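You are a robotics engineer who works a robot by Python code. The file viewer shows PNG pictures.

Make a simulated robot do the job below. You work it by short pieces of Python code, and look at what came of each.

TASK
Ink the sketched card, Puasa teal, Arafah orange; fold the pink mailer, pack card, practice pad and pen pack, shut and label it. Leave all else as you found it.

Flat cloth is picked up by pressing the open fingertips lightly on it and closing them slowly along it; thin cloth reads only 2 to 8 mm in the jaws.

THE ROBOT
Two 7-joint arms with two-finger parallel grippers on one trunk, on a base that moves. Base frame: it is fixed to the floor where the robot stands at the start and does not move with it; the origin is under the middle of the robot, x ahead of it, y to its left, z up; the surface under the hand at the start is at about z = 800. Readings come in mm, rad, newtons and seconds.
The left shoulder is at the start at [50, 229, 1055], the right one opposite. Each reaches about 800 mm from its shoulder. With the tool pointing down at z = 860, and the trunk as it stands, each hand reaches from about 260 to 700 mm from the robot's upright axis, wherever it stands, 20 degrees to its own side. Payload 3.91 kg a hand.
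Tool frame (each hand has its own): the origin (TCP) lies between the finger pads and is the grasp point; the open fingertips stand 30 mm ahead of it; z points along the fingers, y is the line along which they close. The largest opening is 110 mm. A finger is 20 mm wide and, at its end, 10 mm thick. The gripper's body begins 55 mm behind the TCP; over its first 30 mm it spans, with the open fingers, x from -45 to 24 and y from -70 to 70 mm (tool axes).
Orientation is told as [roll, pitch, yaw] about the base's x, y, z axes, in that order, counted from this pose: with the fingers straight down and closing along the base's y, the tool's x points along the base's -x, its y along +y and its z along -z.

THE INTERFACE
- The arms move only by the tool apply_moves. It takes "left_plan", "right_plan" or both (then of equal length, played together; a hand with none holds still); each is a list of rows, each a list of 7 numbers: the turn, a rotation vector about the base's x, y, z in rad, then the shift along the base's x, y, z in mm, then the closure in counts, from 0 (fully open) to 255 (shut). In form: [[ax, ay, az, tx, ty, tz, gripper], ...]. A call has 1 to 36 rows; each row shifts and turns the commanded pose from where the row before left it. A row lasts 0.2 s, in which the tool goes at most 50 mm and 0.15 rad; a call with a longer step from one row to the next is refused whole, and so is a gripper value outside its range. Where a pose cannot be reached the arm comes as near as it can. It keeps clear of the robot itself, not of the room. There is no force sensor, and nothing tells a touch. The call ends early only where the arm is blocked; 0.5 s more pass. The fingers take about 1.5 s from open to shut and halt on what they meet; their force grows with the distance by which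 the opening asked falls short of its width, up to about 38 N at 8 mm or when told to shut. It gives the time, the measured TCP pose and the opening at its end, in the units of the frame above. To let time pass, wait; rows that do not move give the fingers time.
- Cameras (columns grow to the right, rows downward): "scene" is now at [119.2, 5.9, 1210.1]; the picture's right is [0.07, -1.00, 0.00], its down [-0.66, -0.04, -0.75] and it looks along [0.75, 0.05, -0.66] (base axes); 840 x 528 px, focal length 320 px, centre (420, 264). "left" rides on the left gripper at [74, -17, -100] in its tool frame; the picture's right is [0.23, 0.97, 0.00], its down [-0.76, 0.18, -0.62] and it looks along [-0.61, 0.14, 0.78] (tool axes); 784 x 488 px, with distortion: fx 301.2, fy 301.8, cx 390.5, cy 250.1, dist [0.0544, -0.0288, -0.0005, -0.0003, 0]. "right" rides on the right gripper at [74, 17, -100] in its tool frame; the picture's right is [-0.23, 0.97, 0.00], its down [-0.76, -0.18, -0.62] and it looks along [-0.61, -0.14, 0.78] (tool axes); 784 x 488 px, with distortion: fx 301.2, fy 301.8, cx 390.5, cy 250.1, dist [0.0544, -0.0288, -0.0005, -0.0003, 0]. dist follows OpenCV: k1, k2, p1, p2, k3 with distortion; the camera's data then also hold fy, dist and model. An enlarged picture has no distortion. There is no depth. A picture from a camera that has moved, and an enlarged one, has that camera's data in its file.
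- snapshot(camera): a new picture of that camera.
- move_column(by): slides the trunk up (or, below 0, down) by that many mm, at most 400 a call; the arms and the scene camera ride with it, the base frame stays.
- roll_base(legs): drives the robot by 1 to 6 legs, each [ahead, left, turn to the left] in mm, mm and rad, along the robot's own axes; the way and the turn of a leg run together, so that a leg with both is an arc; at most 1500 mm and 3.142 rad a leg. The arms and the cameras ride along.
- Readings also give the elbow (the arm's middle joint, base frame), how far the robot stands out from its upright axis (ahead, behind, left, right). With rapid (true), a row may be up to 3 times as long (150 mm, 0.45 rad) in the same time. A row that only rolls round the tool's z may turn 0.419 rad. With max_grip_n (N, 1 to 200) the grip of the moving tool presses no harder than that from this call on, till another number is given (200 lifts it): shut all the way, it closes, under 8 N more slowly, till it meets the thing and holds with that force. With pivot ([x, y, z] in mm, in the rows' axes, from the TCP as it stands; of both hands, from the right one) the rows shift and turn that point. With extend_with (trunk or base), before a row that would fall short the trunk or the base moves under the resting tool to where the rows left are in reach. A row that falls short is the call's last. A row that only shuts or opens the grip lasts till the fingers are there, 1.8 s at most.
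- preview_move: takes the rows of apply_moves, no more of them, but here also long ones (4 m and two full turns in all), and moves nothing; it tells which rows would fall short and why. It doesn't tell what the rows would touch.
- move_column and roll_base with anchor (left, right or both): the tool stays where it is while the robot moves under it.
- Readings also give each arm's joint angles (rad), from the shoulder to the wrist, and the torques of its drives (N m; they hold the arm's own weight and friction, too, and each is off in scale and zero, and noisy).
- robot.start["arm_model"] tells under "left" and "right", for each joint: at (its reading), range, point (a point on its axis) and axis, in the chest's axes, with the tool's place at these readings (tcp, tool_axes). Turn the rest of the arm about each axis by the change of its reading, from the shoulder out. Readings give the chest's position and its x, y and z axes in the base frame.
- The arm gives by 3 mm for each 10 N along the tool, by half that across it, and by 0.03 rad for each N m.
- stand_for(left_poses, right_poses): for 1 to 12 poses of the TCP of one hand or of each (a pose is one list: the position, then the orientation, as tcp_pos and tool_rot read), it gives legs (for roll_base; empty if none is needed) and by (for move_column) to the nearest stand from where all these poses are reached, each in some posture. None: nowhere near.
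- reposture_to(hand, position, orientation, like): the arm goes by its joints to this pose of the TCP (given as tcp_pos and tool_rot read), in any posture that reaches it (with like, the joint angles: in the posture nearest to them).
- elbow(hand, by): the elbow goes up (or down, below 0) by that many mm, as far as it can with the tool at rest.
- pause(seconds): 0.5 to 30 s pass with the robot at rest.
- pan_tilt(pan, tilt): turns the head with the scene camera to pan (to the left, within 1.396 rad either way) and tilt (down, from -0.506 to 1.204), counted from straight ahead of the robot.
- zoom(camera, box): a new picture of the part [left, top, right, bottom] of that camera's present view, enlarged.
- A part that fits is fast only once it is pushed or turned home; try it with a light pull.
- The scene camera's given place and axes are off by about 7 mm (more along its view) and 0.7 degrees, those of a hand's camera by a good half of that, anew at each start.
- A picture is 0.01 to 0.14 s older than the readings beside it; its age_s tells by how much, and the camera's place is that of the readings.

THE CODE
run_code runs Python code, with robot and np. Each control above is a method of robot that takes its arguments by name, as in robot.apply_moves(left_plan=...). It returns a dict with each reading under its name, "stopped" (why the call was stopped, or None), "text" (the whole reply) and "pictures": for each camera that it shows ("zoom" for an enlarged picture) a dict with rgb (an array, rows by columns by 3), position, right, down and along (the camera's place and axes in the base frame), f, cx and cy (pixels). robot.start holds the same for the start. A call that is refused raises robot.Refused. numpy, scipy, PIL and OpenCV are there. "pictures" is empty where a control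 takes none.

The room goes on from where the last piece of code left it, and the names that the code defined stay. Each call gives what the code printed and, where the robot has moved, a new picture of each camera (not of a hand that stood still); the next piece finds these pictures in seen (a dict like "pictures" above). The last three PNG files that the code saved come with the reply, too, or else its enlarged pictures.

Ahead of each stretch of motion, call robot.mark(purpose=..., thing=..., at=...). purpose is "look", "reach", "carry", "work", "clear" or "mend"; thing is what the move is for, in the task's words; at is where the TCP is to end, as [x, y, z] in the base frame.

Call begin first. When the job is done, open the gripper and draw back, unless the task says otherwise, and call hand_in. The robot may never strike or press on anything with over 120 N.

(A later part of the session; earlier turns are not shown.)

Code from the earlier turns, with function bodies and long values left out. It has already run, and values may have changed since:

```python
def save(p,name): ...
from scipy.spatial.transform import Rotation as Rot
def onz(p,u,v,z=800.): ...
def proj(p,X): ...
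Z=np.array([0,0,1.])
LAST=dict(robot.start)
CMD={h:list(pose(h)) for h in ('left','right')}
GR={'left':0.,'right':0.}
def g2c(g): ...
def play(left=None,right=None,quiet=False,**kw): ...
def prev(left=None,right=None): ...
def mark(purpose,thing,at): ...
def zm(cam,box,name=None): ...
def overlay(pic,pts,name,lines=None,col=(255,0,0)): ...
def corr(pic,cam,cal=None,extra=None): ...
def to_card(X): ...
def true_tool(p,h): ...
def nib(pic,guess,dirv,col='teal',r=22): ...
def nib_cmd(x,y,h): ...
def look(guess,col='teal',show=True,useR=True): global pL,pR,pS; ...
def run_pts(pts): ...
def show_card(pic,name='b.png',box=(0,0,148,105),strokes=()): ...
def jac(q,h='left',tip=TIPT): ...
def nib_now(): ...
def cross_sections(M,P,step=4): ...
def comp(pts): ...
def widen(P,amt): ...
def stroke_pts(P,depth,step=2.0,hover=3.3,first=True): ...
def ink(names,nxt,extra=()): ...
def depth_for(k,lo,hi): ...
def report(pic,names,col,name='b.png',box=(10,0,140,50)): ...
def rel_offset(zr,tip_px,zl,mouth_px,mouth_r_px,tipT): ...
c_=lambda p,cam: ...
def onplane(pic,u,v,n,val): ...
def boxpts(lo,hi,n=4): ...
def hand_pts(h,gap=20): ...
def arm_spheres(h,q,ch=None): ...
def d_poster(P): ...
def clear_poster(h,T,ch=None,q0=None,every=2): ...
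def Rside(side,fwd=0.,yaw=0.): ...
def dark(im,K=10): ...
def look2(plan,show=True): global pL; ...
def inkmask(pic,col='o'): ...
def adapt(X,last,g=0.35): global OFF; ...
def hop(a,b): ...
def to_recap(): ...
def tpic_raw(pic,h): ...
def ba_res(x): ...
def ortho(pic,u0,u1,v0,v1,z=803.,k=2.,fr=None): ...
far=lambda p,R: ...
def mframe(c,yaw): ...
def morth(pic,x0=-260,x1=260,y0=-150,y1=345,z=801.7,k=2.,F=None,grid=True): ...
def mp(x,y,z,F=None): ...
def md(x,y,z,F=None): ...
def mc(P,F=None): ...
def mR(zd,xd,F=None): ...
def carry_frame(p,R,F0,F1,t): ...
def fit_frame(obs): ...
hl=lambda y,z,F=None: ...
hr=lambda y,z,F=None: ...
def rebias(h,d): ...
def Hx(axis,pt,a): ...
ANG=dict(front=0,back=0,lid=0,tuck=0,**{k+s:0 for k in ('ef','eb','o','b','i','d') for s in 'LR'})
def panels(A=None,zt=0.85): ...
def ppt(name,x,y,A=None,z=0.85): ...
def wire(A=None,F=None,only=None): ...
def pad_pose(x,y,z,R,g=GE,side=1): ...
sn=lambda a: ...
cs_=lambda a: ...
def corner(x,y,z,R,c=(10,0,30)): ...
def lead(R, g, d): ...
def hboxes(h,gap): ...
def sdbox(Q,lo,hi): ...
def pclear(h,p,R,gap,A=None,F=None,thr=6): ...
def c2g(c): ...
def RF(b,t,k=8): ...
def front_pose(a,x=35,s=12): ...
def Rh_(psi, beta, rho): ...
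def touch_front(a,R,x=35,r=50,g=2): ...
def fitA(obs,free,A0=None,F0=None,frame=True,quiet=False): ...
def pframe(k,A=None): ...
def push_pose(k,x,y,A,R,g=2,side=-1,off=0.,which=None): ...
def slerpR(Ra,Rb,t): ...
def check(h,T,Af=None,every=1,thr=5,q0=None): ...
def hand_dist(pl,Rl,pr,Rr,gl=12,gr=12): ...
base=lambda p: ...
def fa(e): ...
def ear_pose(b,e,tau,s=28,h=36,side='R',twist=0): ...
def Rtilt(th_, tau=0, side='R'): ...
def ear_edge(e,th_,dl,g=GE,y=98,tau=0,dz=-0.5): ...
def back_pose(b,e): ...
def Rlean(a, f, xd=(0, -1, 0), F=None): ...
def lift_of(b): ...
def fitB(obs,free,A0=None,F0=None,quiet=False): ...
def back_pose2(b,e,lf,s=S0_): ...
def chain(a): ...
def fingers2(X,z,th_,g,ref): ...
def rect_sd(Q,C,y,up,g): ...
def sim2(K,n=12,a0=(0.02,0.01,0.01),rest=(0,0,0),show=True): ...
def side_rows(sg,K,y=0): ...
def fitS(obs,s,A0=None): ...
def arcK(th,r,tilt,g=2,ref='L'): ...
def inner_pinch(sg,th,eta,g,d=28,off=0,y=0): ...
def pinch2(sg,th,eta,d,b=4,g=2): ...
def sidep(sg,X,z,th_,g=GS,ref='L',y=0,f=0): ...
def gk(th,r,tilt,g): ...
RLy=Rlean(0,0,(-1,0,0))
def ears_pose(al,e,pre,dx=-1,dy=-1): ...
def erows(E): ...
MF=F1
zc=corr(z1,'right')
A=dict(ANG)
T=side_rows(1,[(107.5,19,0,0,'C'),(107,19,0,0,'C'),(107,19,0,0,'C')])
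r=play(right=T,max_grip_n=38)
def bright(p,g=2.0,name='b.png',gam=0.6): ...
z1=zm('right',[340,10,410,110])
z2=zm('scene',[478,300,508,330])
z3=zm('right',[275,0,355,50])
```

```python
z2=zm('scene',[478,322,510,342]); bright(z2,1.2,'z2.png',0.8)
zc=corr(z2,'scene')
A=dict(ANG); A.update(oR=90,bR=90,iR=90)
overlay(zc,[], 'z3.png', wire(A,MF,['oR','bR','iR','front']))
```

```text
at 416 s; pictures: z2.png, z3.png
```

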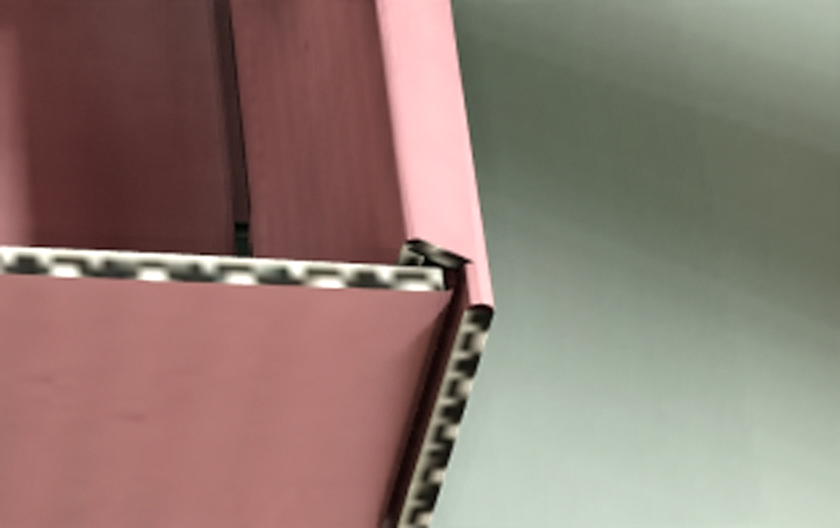

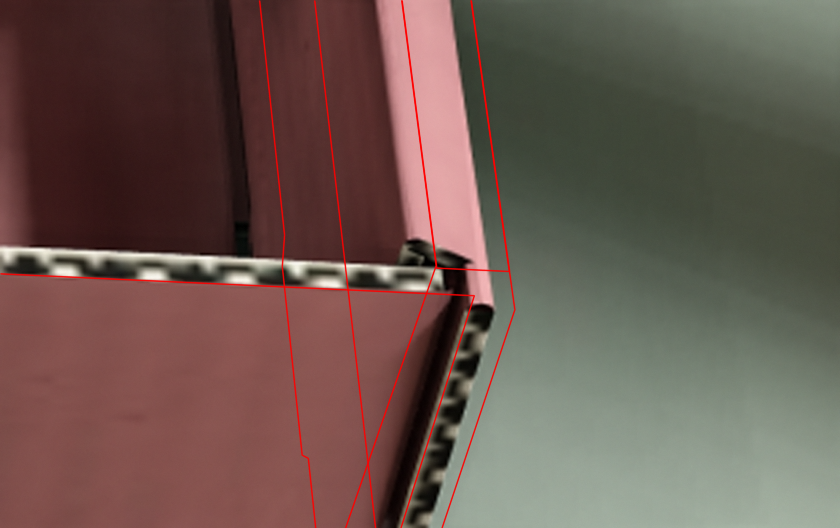

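```python
mark('work','right side wall of the mailer',sidep(1,105.5,10,0,0,'C')[0])
T=side_rows(1,[(106,17,0,0,'C'),(105.5,14,0,0,'C'),(105.5,11,0,0,'C'),(105.5,9,0,0,'C')])
r=play(right=T,max_grip_n=22)
print([l for l in r['text'].split('\n') if not l.startswith(('left','right','chest','robot','stands','trunk','head'))])
z2=zm('scene',[478,322,510,342]); bright(z2,1.2,'z2.png',0.8)
z1=zm('right',[270,0,470,200],'z1.png')
```

```text
right uvz [ 558.6  -514.42  851.6 ] err [ 1.   -0.48 12.6 ] rot err(deg) [-0.14 -0.68  0.2 ] gap 8.6 q [ 1.11  0.56 -1.24  1.79 -1.94  1.71 -1.95] elb [ 423. -776. 1007.]
['clock: 417.6']
at 418 s; pictures: scene, right, z2.png, z1.png
```

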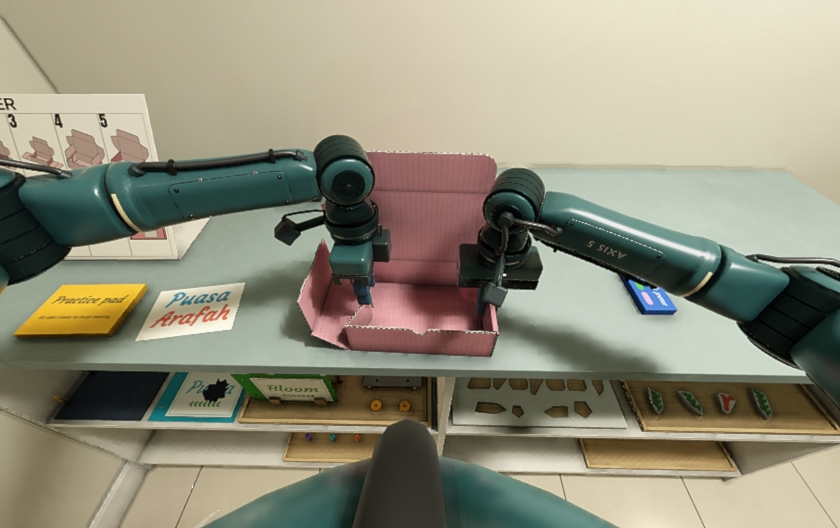

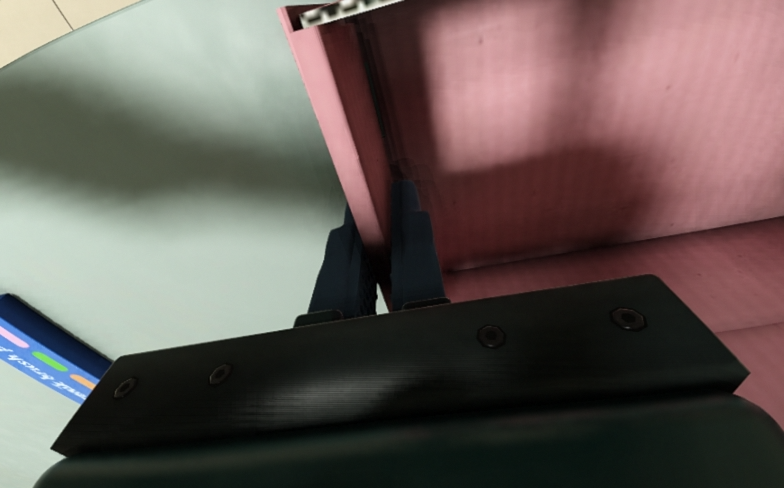

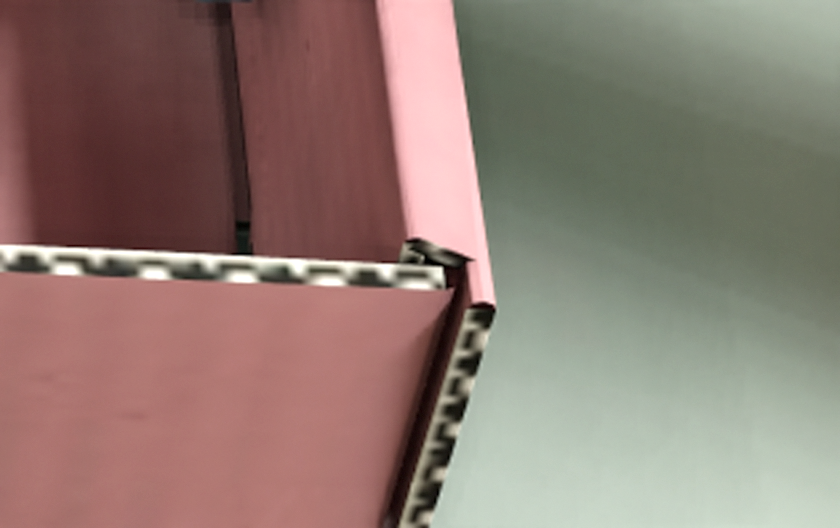

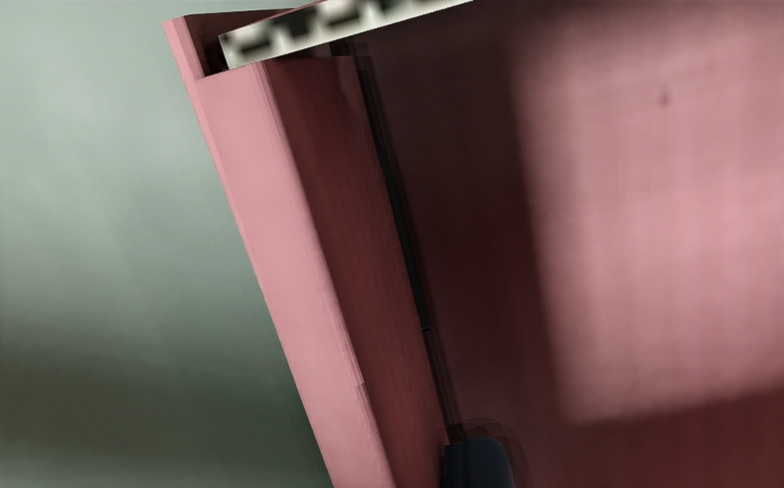

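```python
zc=corr(z1,'right'); print('seam',mc(onz(zc,365,385,868)), 'slot ends',mc(onz(zc,379,150,801.7)),mc(onz(zc,427,330,801.7)))
zs=corr(z2,'scene'); p0=proj(zs,mp(105,-69.3,67))[0]
print(proj(zs,mp(106,-69.3,67))[0]-p0,proj(zs,mp(105,-68.3,67))[0]-p0,proj(zs,mp(105,-69.3,68))[0]-p0)
z3=zm('right',[320,130,420,250]); bright(z3,1.5,'z3.png',0.7)
z4=zm('right',[340,190,420,320]); bright(z4,1.5,'z4.png',0.7)
z5=zm('scene',[470,295,510,340]); bright(z5,1.3,'z5.png',0.7)
```

```text
seam [103.15 -40.98  68.  ] slot ends [102.65 -53.57   1.7 ] [102.01 -23.72   1.7 ]
[11.37  0.53] [-1.27 -9.71] [ 1.93 -6.21]
at 418 s; pictures: z3.png, z4.png, z5.png
```

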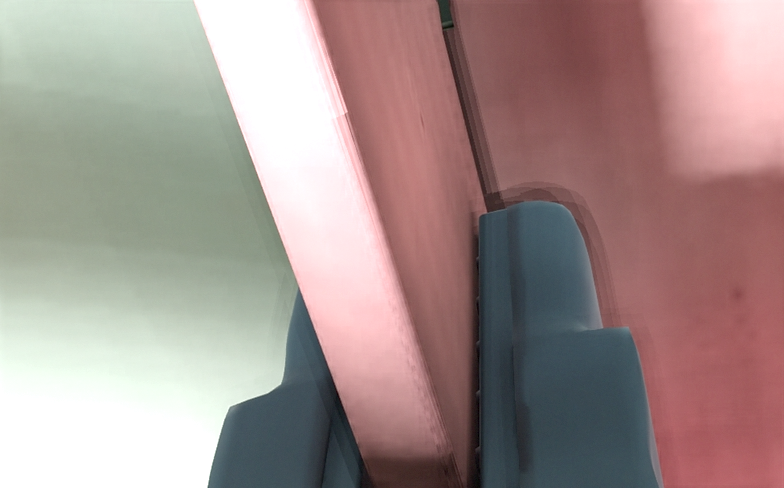

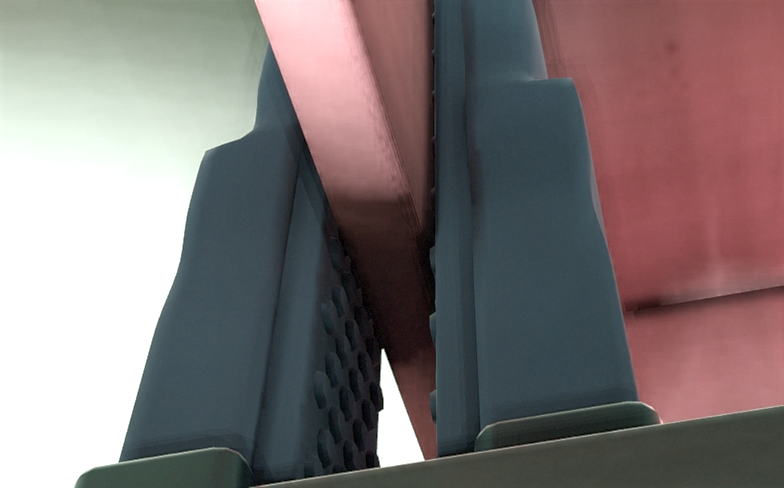

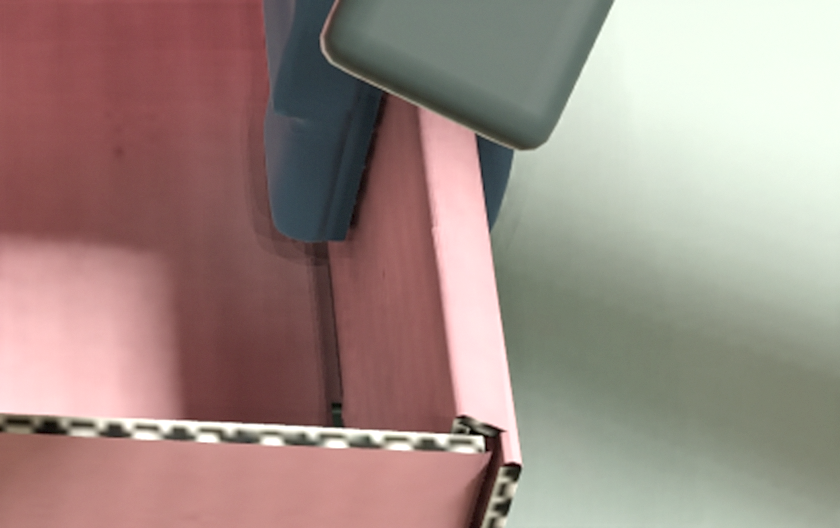

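```python
T=side_rows(1,[(105.5,10,0,0,'C'),(105.5,10,0,0,'C'),(105.5,10,0,0,'C')])
r=play(right=T,max_grip_n=8)
print([l for l in r['text'].split('\n') if not l.startswith(('left','right','chest','robot','stands','trunk','head'))])
z2=zm('scene',[478,322,510,342]); bright(z2,1.2,'z2.png',0.8)
z1=zm('right',[340,10,410,110]); bright(z1,2.5,'z1.png')
```

```text
right uvz [ 558.67 -513.82  844.6 ] err [1.07 0.12 4.6 ] rot err(deg) [-0.42 -0.5   0.08] gap 8.8 q [ 1.1   0.56 -1.25  1.78 -1.95  1.71 -1.95] elb [ 420. -778. 1006.]
['clock: 418.3']
at 418 s; pictures: scene, right, z2.png, z1.png
```

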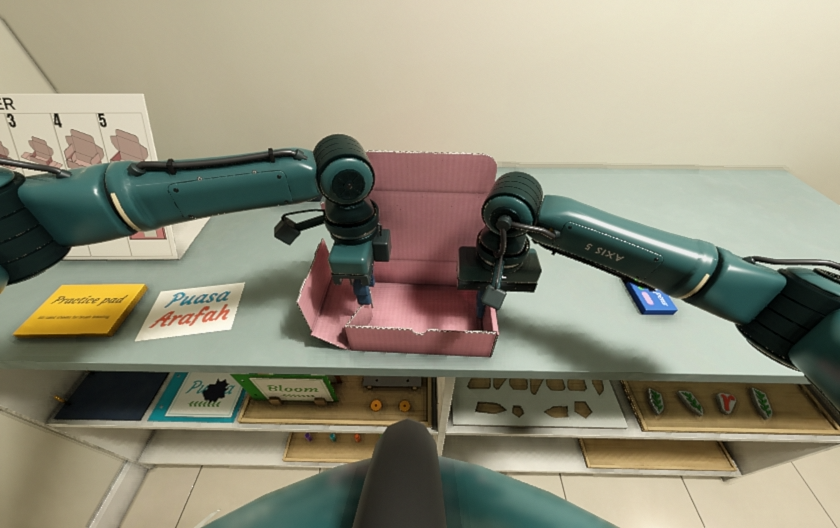

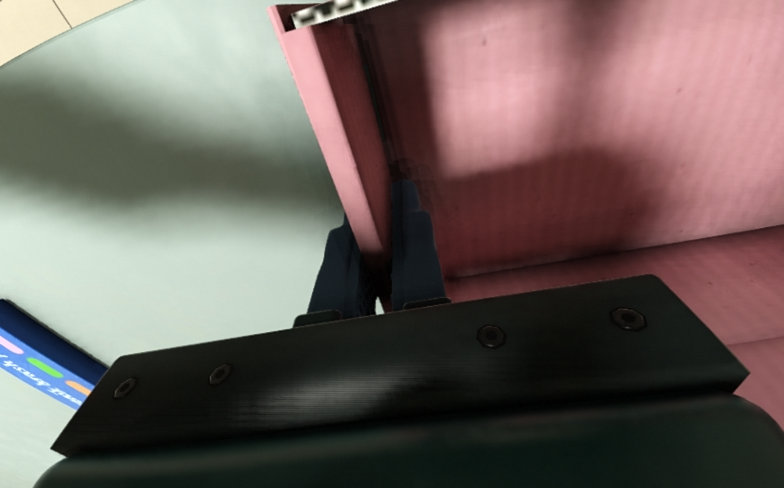

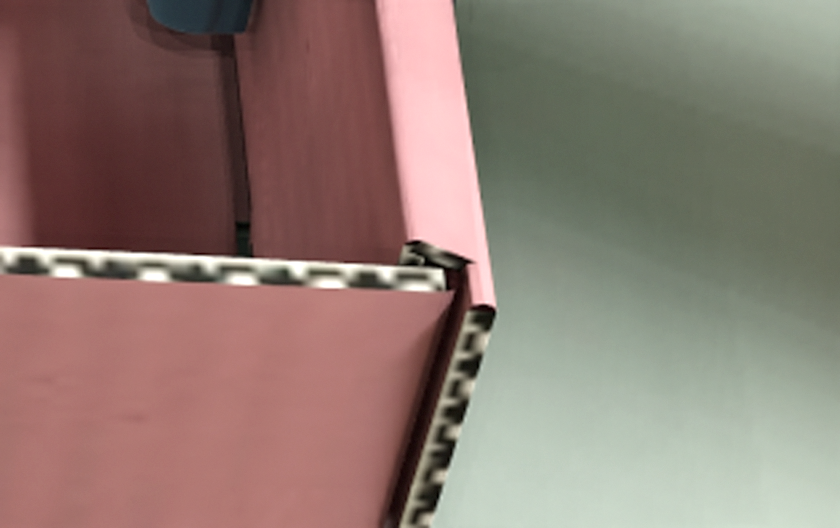

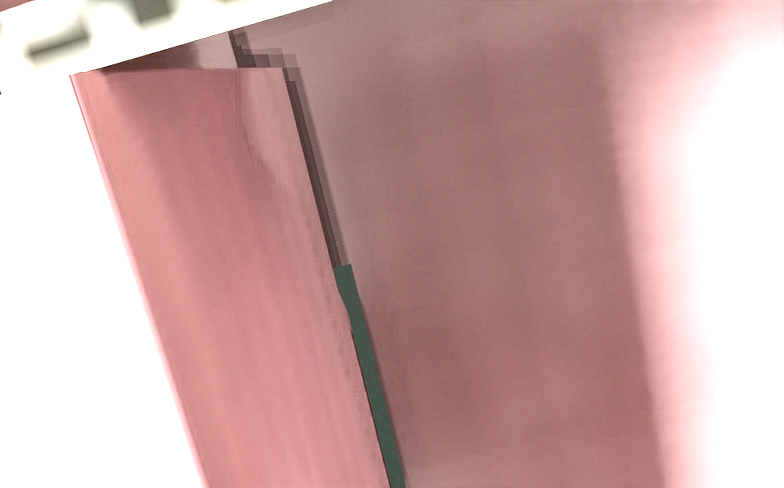

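```python
mark('work','right side wall of the mailer',sidep(1,102.5,17,0,0,'C')[0])
T=side_rows(1,[(104.5,14,0,13,'C'),(102.5,16,0,17,'C'),(102.5,17,0,17,'C')])
r=play(right=T,max_grip_n=22)
print([l for l in r['text'].split('\n') if not l.startswith(('left','right','chest','robot','stands','trunk','head'))])
z2=zm('scene',[478,322,510,342]); bright(z2,1.2,'z2.png',0.8)
z1=zm('right',[340,10,410,110]); bright(z1,2.5,'z1.png')
```

```text
right uvz [ 556.9 -510.9  846.9] err [-0.82  0.05 -0.1 ] rot err(deg) [-0.28  0.07  0.14] gap 17.1 q [ 1.11  0.55 -1.25  1.78 -1.94  1.71 -1.94] elb [ 421. -775. 1002.]
['clock: 419.3']
at 419 s; pictures: scene, right, z2.png, z1.png
```

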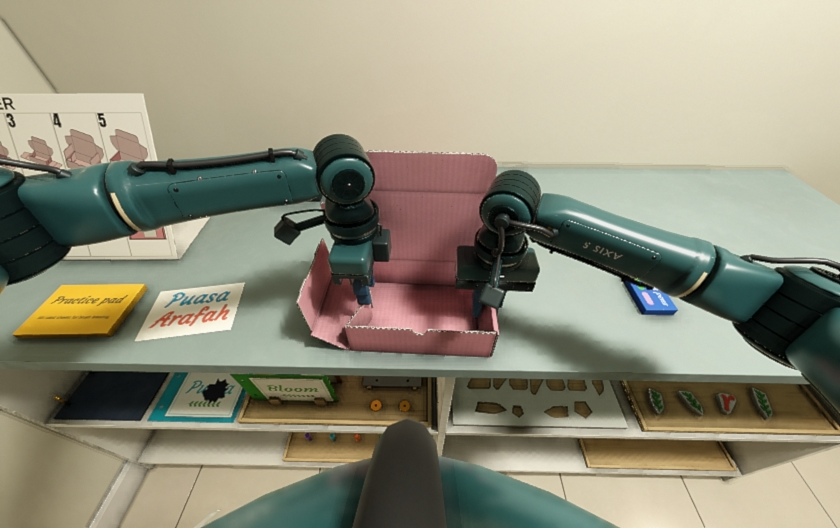

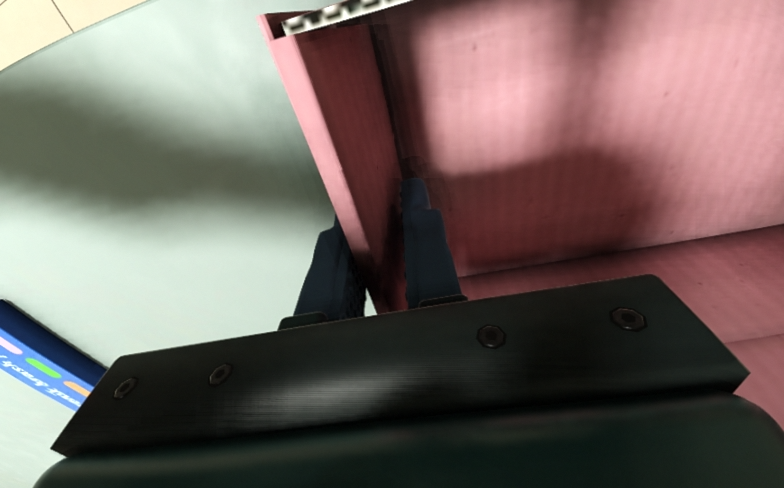

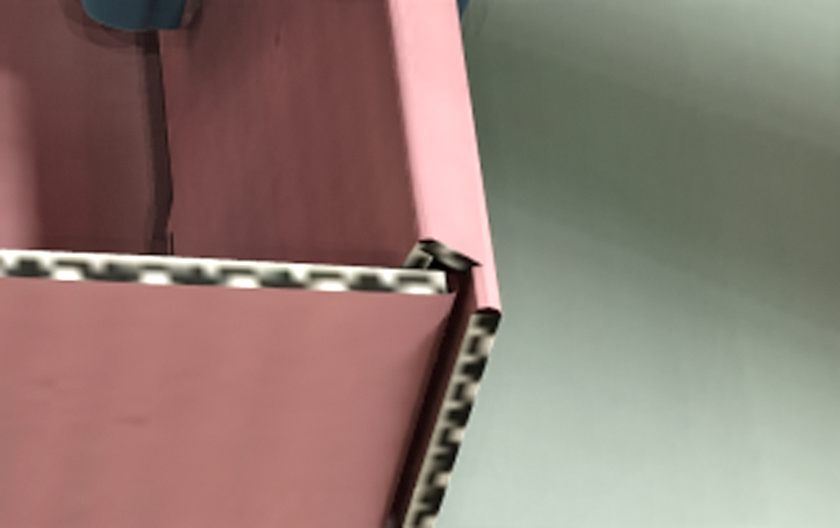

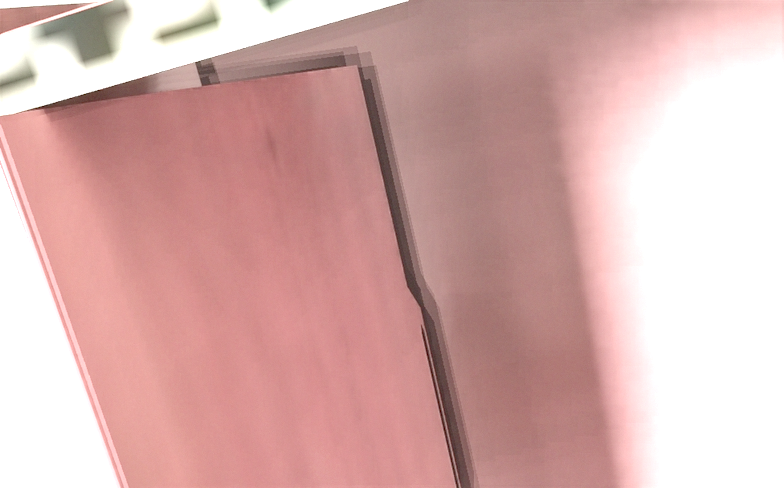

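```python
MF=(MF[0]-2.7*MF[1],MF[1],MF[2])
ANG.update(oR=90,bR=62,iR=112)
def pit(X,y,z,p):
    R=mR((0,sn(p),-cs_(p)),(0,-cs_(p),-sn(p))); return mp(X,y,z)-30*R[:,2],R
def prow(K): return [(*pit(*k[:4]),g2c(k[4])) for k in K]
print(np.degrees(Rot.from_matrix(pit(0,0,0,0)[1]@CMD['right'][1].T).magnitude()), mc(CMD['right'][0]))
K=[(105.2,2,18,4,17),(105.2,6,20,11,17),(105.2,11,22,18,17),(105.2,16,24,25,17),(105.2,20,25.5,31,17),(105.2,23,26.5,37,17),(105.2,24,27,40,17)]
T=prow(K); q=check('right',T,thr=8)
T2=prow([(108.3,24,9,40,8)]); check('right',T2,thr=8,q0=q)
print(prev(right=T+T2)['text'][:600])
```

```text
0.0 [105.2  -0.   47. ]
0 [105.  -0.  48.] [ 1.1   0.58 -1.26  1.84 -2.    1.69 -1.91] e 0.0 elb z 1003 {'f-:ebR': 2.5, 'f-b:ebR': 2.5, 'f-:efR': 2.5, 'f-b:efR': 2.5, 'f-:oR': 1.6, 'f-b:oR': 1.6, 'f+b:bR': 8.0, 'f-b:bR': 1.7, 'f+:iR': 2.7, 'f+b:iR': 5.5, 'f-b:iR': 7.3} hands 87
1 [105.   0.  49.] [ 1.09  0.6  -1.28  1.93 -2.12  1.66 -1.86] e 0.0 elb z 1002 {'f-:ebR': 2.5, 'f-b:ebR': 2.5, 'f-:efR': 2.5, 'f-b:efR': 2.5, 'f-:oR': 1.6, 'f-b:oR': 1.6, 'f+b:bR': 8.0, 'f-b:bR': 1.7, 'f+:iR': 2.7, 'f+b:iR': 5.5, 'f-b:iR': 7.3} hands 87
2 [105.   2.  51.] [ 1.08  0.62 -1.31  2.   -2.25  1.63 -1.8 ] e 0.0 elb z 1000 {'f-:ebR': 2.5, 'f-b:ebR': 2.7, 'f-:efR': 2.5, 'f-b:efR': 2.5, 'f-:oR': 1.6, 'f-b:oR': 1.6, 'f+b:bR': 8.0, 'f-b:bR': 1.7, 'f+:iR': 2.7, 'f+b:iR': 5.5, 'f-b:iR': 7.3} hands 87
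3 [105.   3.  51.] [ 1.07  0.64 -1.34  2.06 -2.39  1.61 -1.75] e 0.0 elb z 998 {'f-:ebR': 2.5, 'f-b:ebR': 2.8, 'f-:efR': 2.5, 'f-b:efR': 2.5, 'f-:oR': 1.6, 'f-b:oR': 1.6, 'f+b:bR': 8.0, 'f-b:bR': 1.7, 'f+:iR': 2.9, 'f+b:iR': 5.5, 'f-b:iR': 7.3} hands 87
4 [105.   5.  51.] [ 1.05  0.65 -1.38  2.11 -2.53  1.59 -1.71] e 0.0 elb z 995 {'f-:ebR': 2.5, 'f-b:ebR': 2.6, 'f-:efR': 2.7, 'f-b:efR': 2.5, 'f-:oR': 1.6, 'f-b:oR': 1.6, 'f+b:bR': 8.0, 'f-b:bR': 1.7, 'f+:iR': 3.0, 'f+b:iR': 5.4, 'f-b:iR': 7.3} hands 87
5 [105.   5.  50.] [ 1.05  0.66 -1.43  2.15 -2.66  1.58 -1.66] e 0.0 elb z 993 {'f-:ebR': 2.5, 'f-b:ebR': 2.5, 'f-:efR': 3.2, 'f-b:efR': 2.5, 'f-:oR': 1.6, 'f-b:oR': 1.6, 'f+b:bR': 8.0, 'f-b:bR': 1.7, 'f+:iR': 3.0, 'f+b:iR': 5.3, 'f-b:iR': 7.3} hands 88
6 [105.   5.  50.] [ 1.05  0.66 -1.47  2.16 -2.73  1.58 -1.63] e 0.0 elb z 993 {'f-:ebR': 2.5, 'f-b:ebR': 2.5, 'f-:efR': 3.3, 'f-b:efR': 2.5, 'f-:oR': 1.6, 'f-b:oR': 1.6, 'f+b:bR': 8.0, 'f-b:bR': 1.7, 'body:bR': 5.1, 'f+:iR': 3.0, 'f+b:iR': 5.2, 'f-b:iR': 7.3, 'body:iR': 5.1} hands 89
0 [108.   5.  32.] [ 1.02  0.67 -1.49  2.14 -2.78  1.54 -1.62] e 0.0 elb z 987 {'f+:floor': 1.3, 'f-:floor': 1.2, 'f+:ebR': 4.3, 'f+b:ebR': 4.9, 'f-:ebR': 1.1, 'f-b:ebR': 1.1, 'f+:efR': 5.8, 'f+b:efR': 4.2, 'f-:efR': 2.4, 'f-b:efR': 1.1, 'body:efR': -3.5, 'f+:oR': 6.0, 'f+b:oR': 6.0, 'f-:oR': 0.2, 'f-b:oR': 0.2, 'body:oR': -6.8, 'f+b:bR': 0.4, 'f-b:bR': 0.3, 'body:bR': -9.4, 'f+:iR': -5.6, 'f+b:iR': -3.7, 'f-b:iR': 5.9, 'body:iR': -9.3, 'f+:table': 2.6, 'f-:table': 2.6} hands 95
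every row is in reach
every row is in reach
at 419 s; pictures: scene
```

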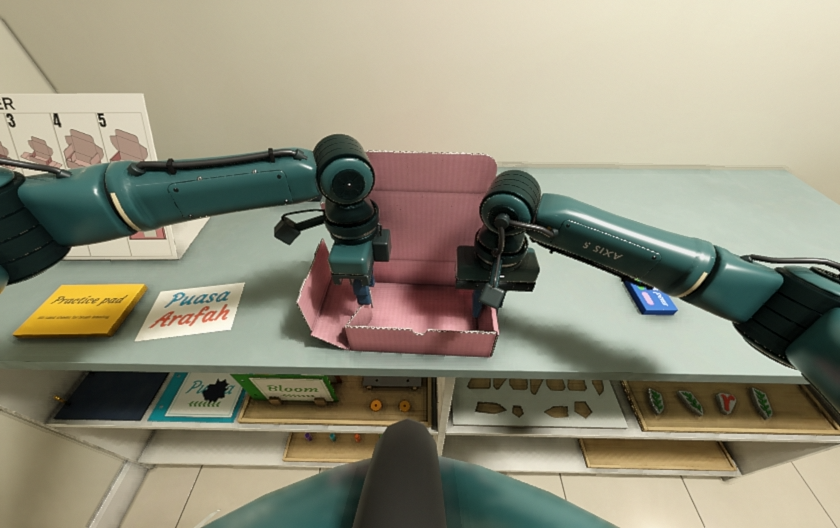

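```python
mark('work','right side wall of the mailer',pit(108.3,24,27,40)[0])
K=[(105.2,2,18,4,17),(105.2,6,20,11,17),(105.2,11,22,18,17),(105.2,16,24,25,17),(105.2,20,25.5,31,17),(106,23,26.5,37,13),(107.5,24,27,40,5),(108.3,24,27,40,0),(108.3,24,27,40,0)]
r=play(right=prow(K),max_grip_n=10)
z2=zm('scene',[440,280,540,360]); bright(z2,1.2,'z2.png',0.8)
```

```text
right uvz [ 563.33 -513.57  850.4 ] err [1.03 0.66 0.42] rot err(deg) [ 0.04 -0.11 -0.28] gap 9.9 q [ 1.04  0.67 -1.46  2.16 -2.74  1.57 -1.63] elb [ 397. -806.  992.]
at 422 s; pictures: scene, right, z2.png
```

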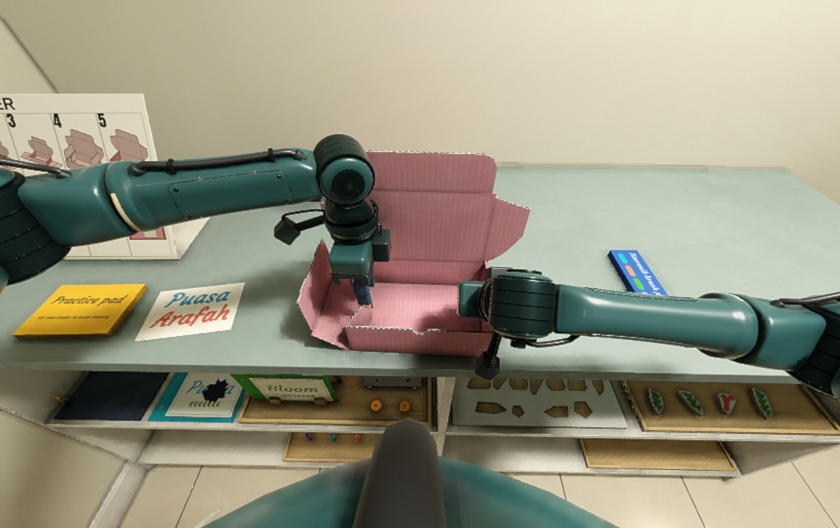

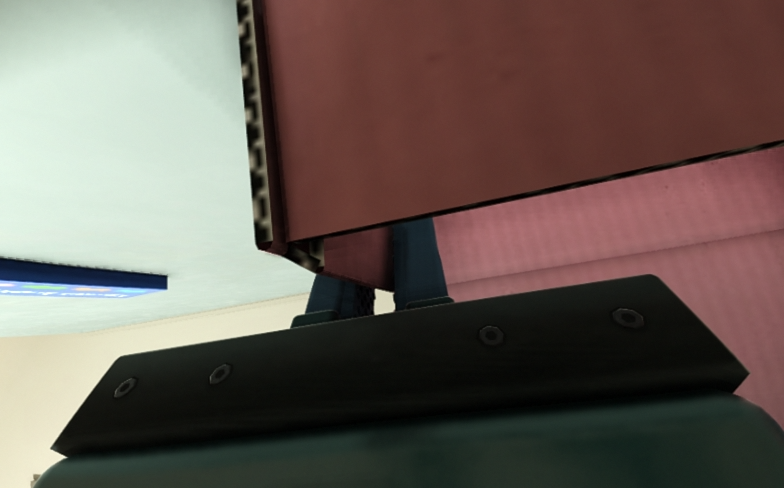

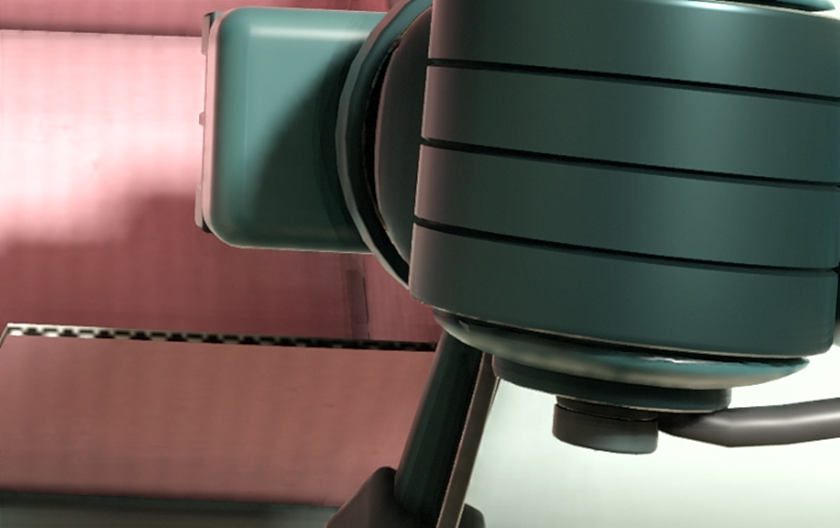

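```python
mark('work','right side wall of the mailer',pit(108.3,24,11,40)[0])
K=[(108.3,24,25,40,0),(108.3,24,21,40,0),(108.3,24,17,40,0),(108.3,24,13,40,0),(108.3,24,10,40,0)]
r=play(right=prow(K),max_grip_n=12)
print([l for l in r['text'].split('\n') if not l.startswith(('left','right','chest','robot','stands','trunk','head'))])
z1=zm('right',[230,190,430,320]); bright(z1,1.5,'z1.png',0.7)
z2=zm('scene',[460,310,510,360]); bright(z2,1.2,'z2.png',0.8)
```

```text
right uvz [ 562.56 -514.18  845.5 ] err [ 0.25  0.05 12.52] rot err(deg) [-0.14 -1.31  0.01] gap 8.9 q [ 1.03  0.67 -1.48  2.15 -2.77  1.56 -1.62] elb [ 396. -803.  987.]
['clock: 423.0']
at 423 s; pictures: scene, right, z1.png, z2.png
```

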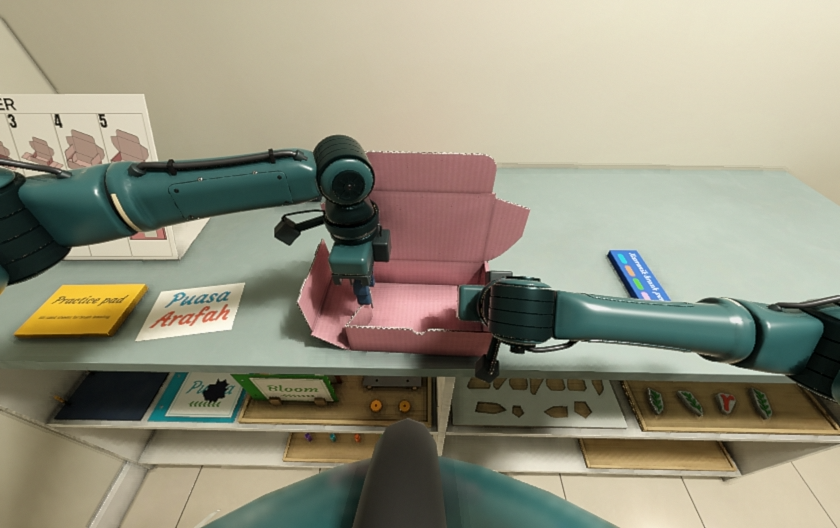

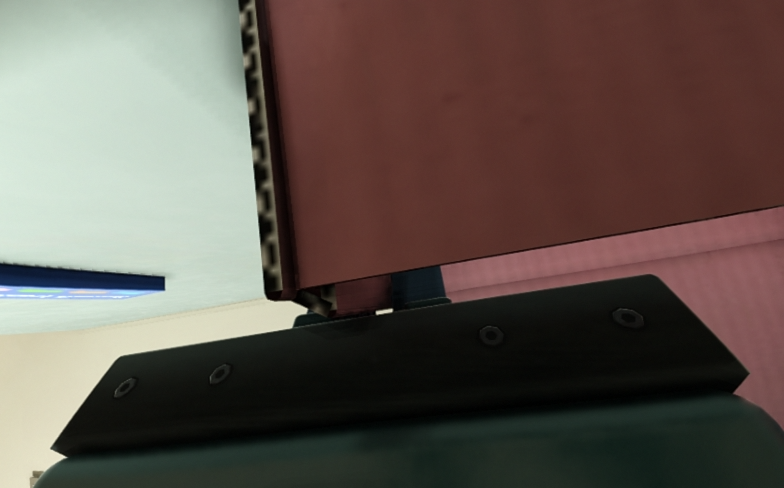

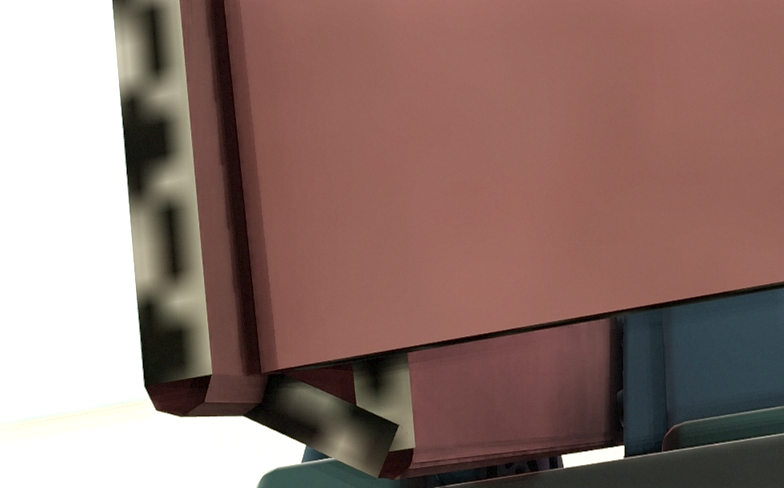

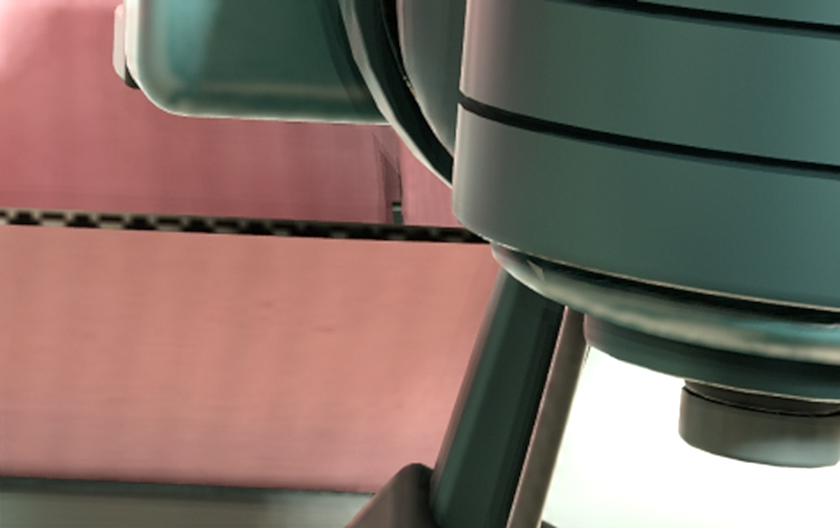

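```python
mark('work','right side wall of the mailer',pit(108.3,24,6,40)[0])
K=[(108.3,24,8,40,0),(108.3,24,6,40,0),(108.3,24,6,40,0)]
r=play(right=prow(K),max_grip_n=6)
print([l for l in r['text'].split('\n') if not l.startswith(('left','right','chest','robot','stands','trunk','head'))])
print(LAST['right_joint torques'])
z1=zm('right',[230,190,430,320]); bright(z1,1.5,'z1.png',0.7)
z3=zm('right',[260,280,380,340]); bright(z3,2.5,'z3.png',0.6)
```

```text
right uvz [ 562.22 -513.64  844.4 ] err [-0.09  0.59 15.42] rot err(deg) [-0.05 -1.19 -0.03] gap 8.9 q [ 1.03  0.67 -1.48  2.15 -2.77  1.55 -1.62] elb [ 396. -803.  987.]
['clock: 423.6']
[-1.47, 0.75, -3.7, -1.46, 3.04, -0.63, 0.01]
at 424 s; pictures: scene, z1.png, z3.png
```

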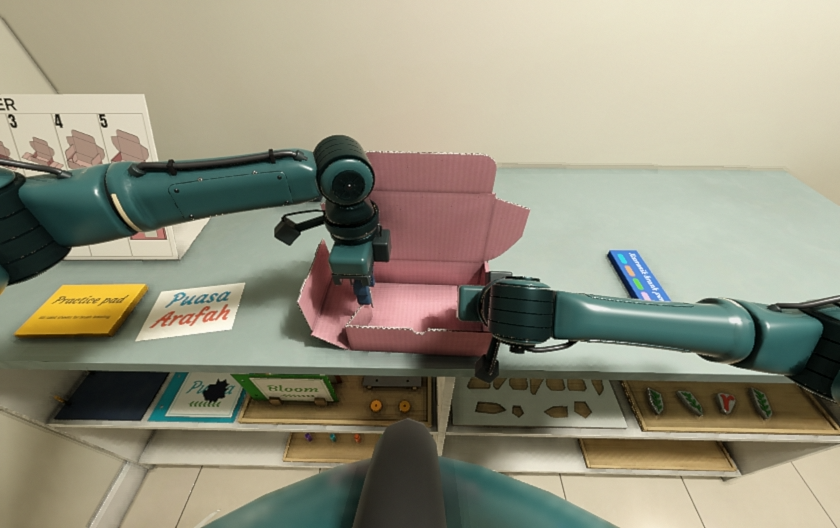

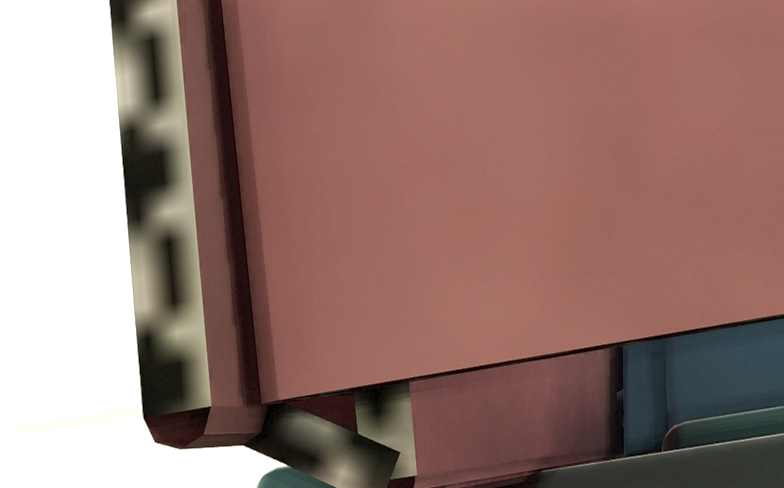

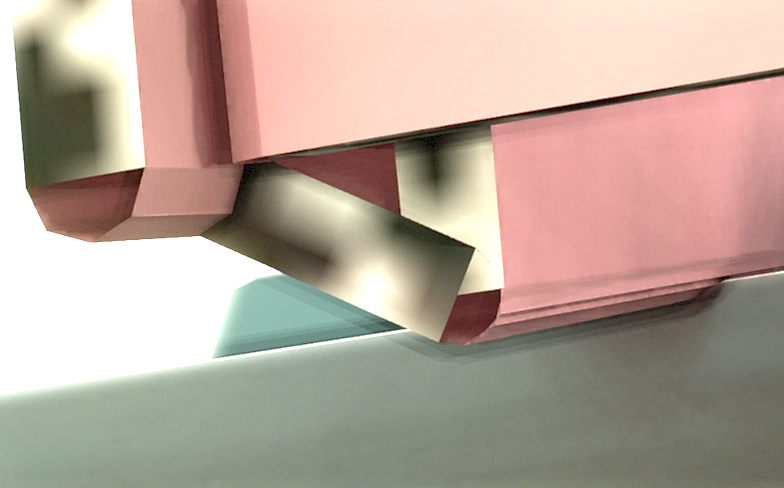

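```python
r=play(right=prow([(108.3,24,12,40,0),(108.3,24,18,40,0)]),max_grip_n=6)
s=corr(robot.snapshot(camera='scene')['pictures']['scene'],'scene')
z=corr(zm('scene',[290,130,560,370]),'scene')
overlay(z,[],'z1.png',wire(ANG,MF,['front','back','lid','tuck','dR','dL','floor','oL','iL']))
zl=corr(zm('left',[280,70,520,220]),'left'); bright(zl,2.0,'z2.png',0.7)
zl2=corr(zm('left',[200,60,600,260]),'left');overlay(zl2,[],'z3.png',wire(ANG,MF,['front','back','floor','efL','ebL']))
```

```text
right uvz [ 562.12 -513.62  844.1 ] err [-0.19  0.6   3.12] rot err(deg) [-0.2  -0.56 -0.18] gap 8.9 q [ 1.03  0.67 -1.48  2.15 -2.76  1.56 -1.62] elb [ 396. -806.  988.]
at 424 s; pictures: scene, z1.png, z2.png, z3.png
```

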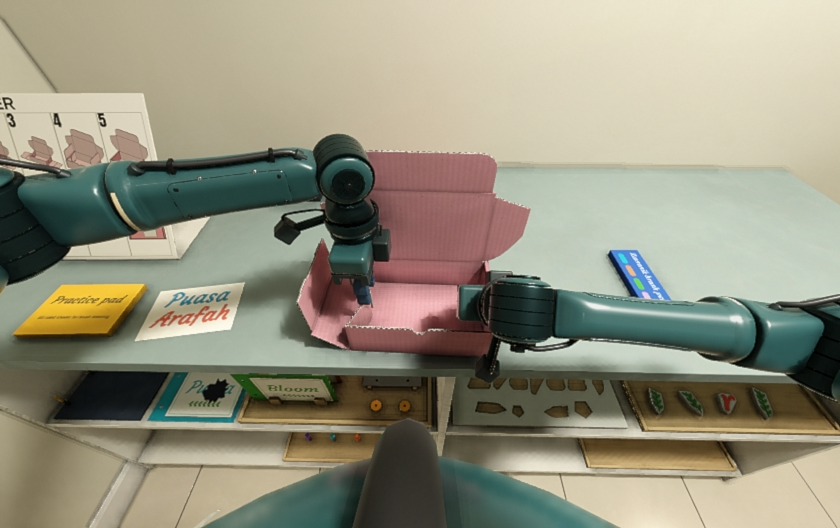

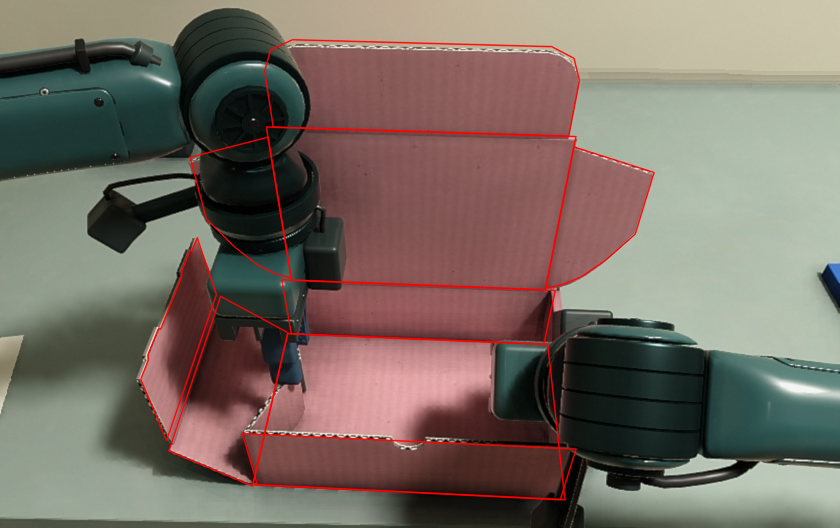

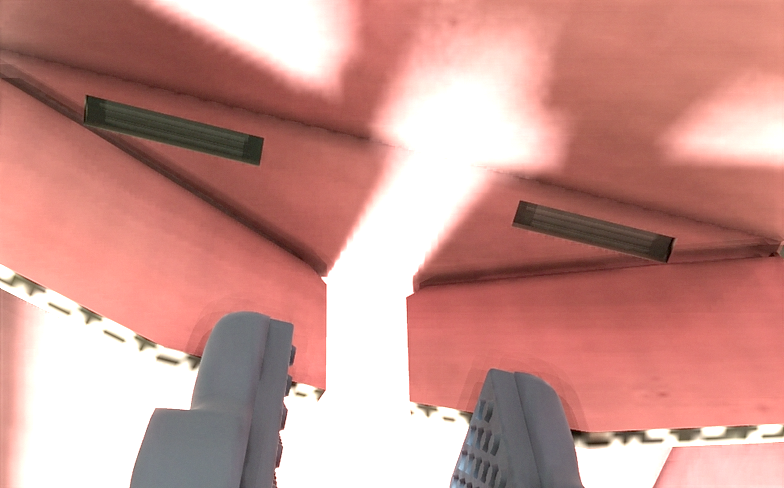

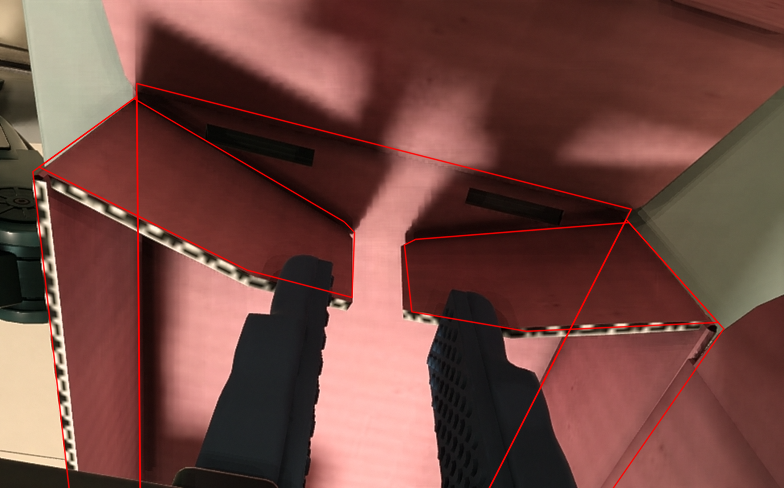

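```python
zA=zm('scene',[430,310,470,350]); zB=zm('scene',[460,140,510,180])
pl=CMD['left'][0]
mark('work','right side wall of the mailer',pit(106.3,24,24,40)[0])
TL=[(pl+Z*d,RLy,GR['left']) for d in (2,4.5,7,7.7,7.7)]
TR=prow([(107.8,24,22,40,13),(106.3,24,25,40,13),(106.3,24,25,40,13),(106.3,24,25,40,13),(106.3,24,25,40,13)])
r=play(left=TL,right=TR,max_grip_n=200)
zA2=zm('scene',[430,310,470,350]); zB2=zm('scene',[460,140,510,180])
save(np.vstack([np.hstack([zA['rgb'],zA2['rgb']]),np.hstack([zB['rgb'],zB2['rgb']])]),'z1.png')
z3=zm('right',[240,230,400,330]); bright(z3,2.0,'z3.png',0.6)
```

```text
left uvz [ 564.74 -315.98  889.4 ] err [ 0.54 -0.34  2.03] rot err(deg) [ 0.    0.11 -0.11] gap 26.2 q [ 1.47  0.49 -1.58  1.72  1.48 -1.53 -0.4 ] elb [ 443.  -45. 1091.]
right uvz [ 563.34 -510.95  849.1 ] err [0.95 1.28 1.12] rot err(deg) [-0.18 -0.04 -0.58] gap 13.1 q [ 1.04  0.66 -1.47  2.15 -2.74  1.58 -1.62] elb [ 397. -805.  991.]
at 426 s; pictures: scene, right, z1.png, z3.png
```

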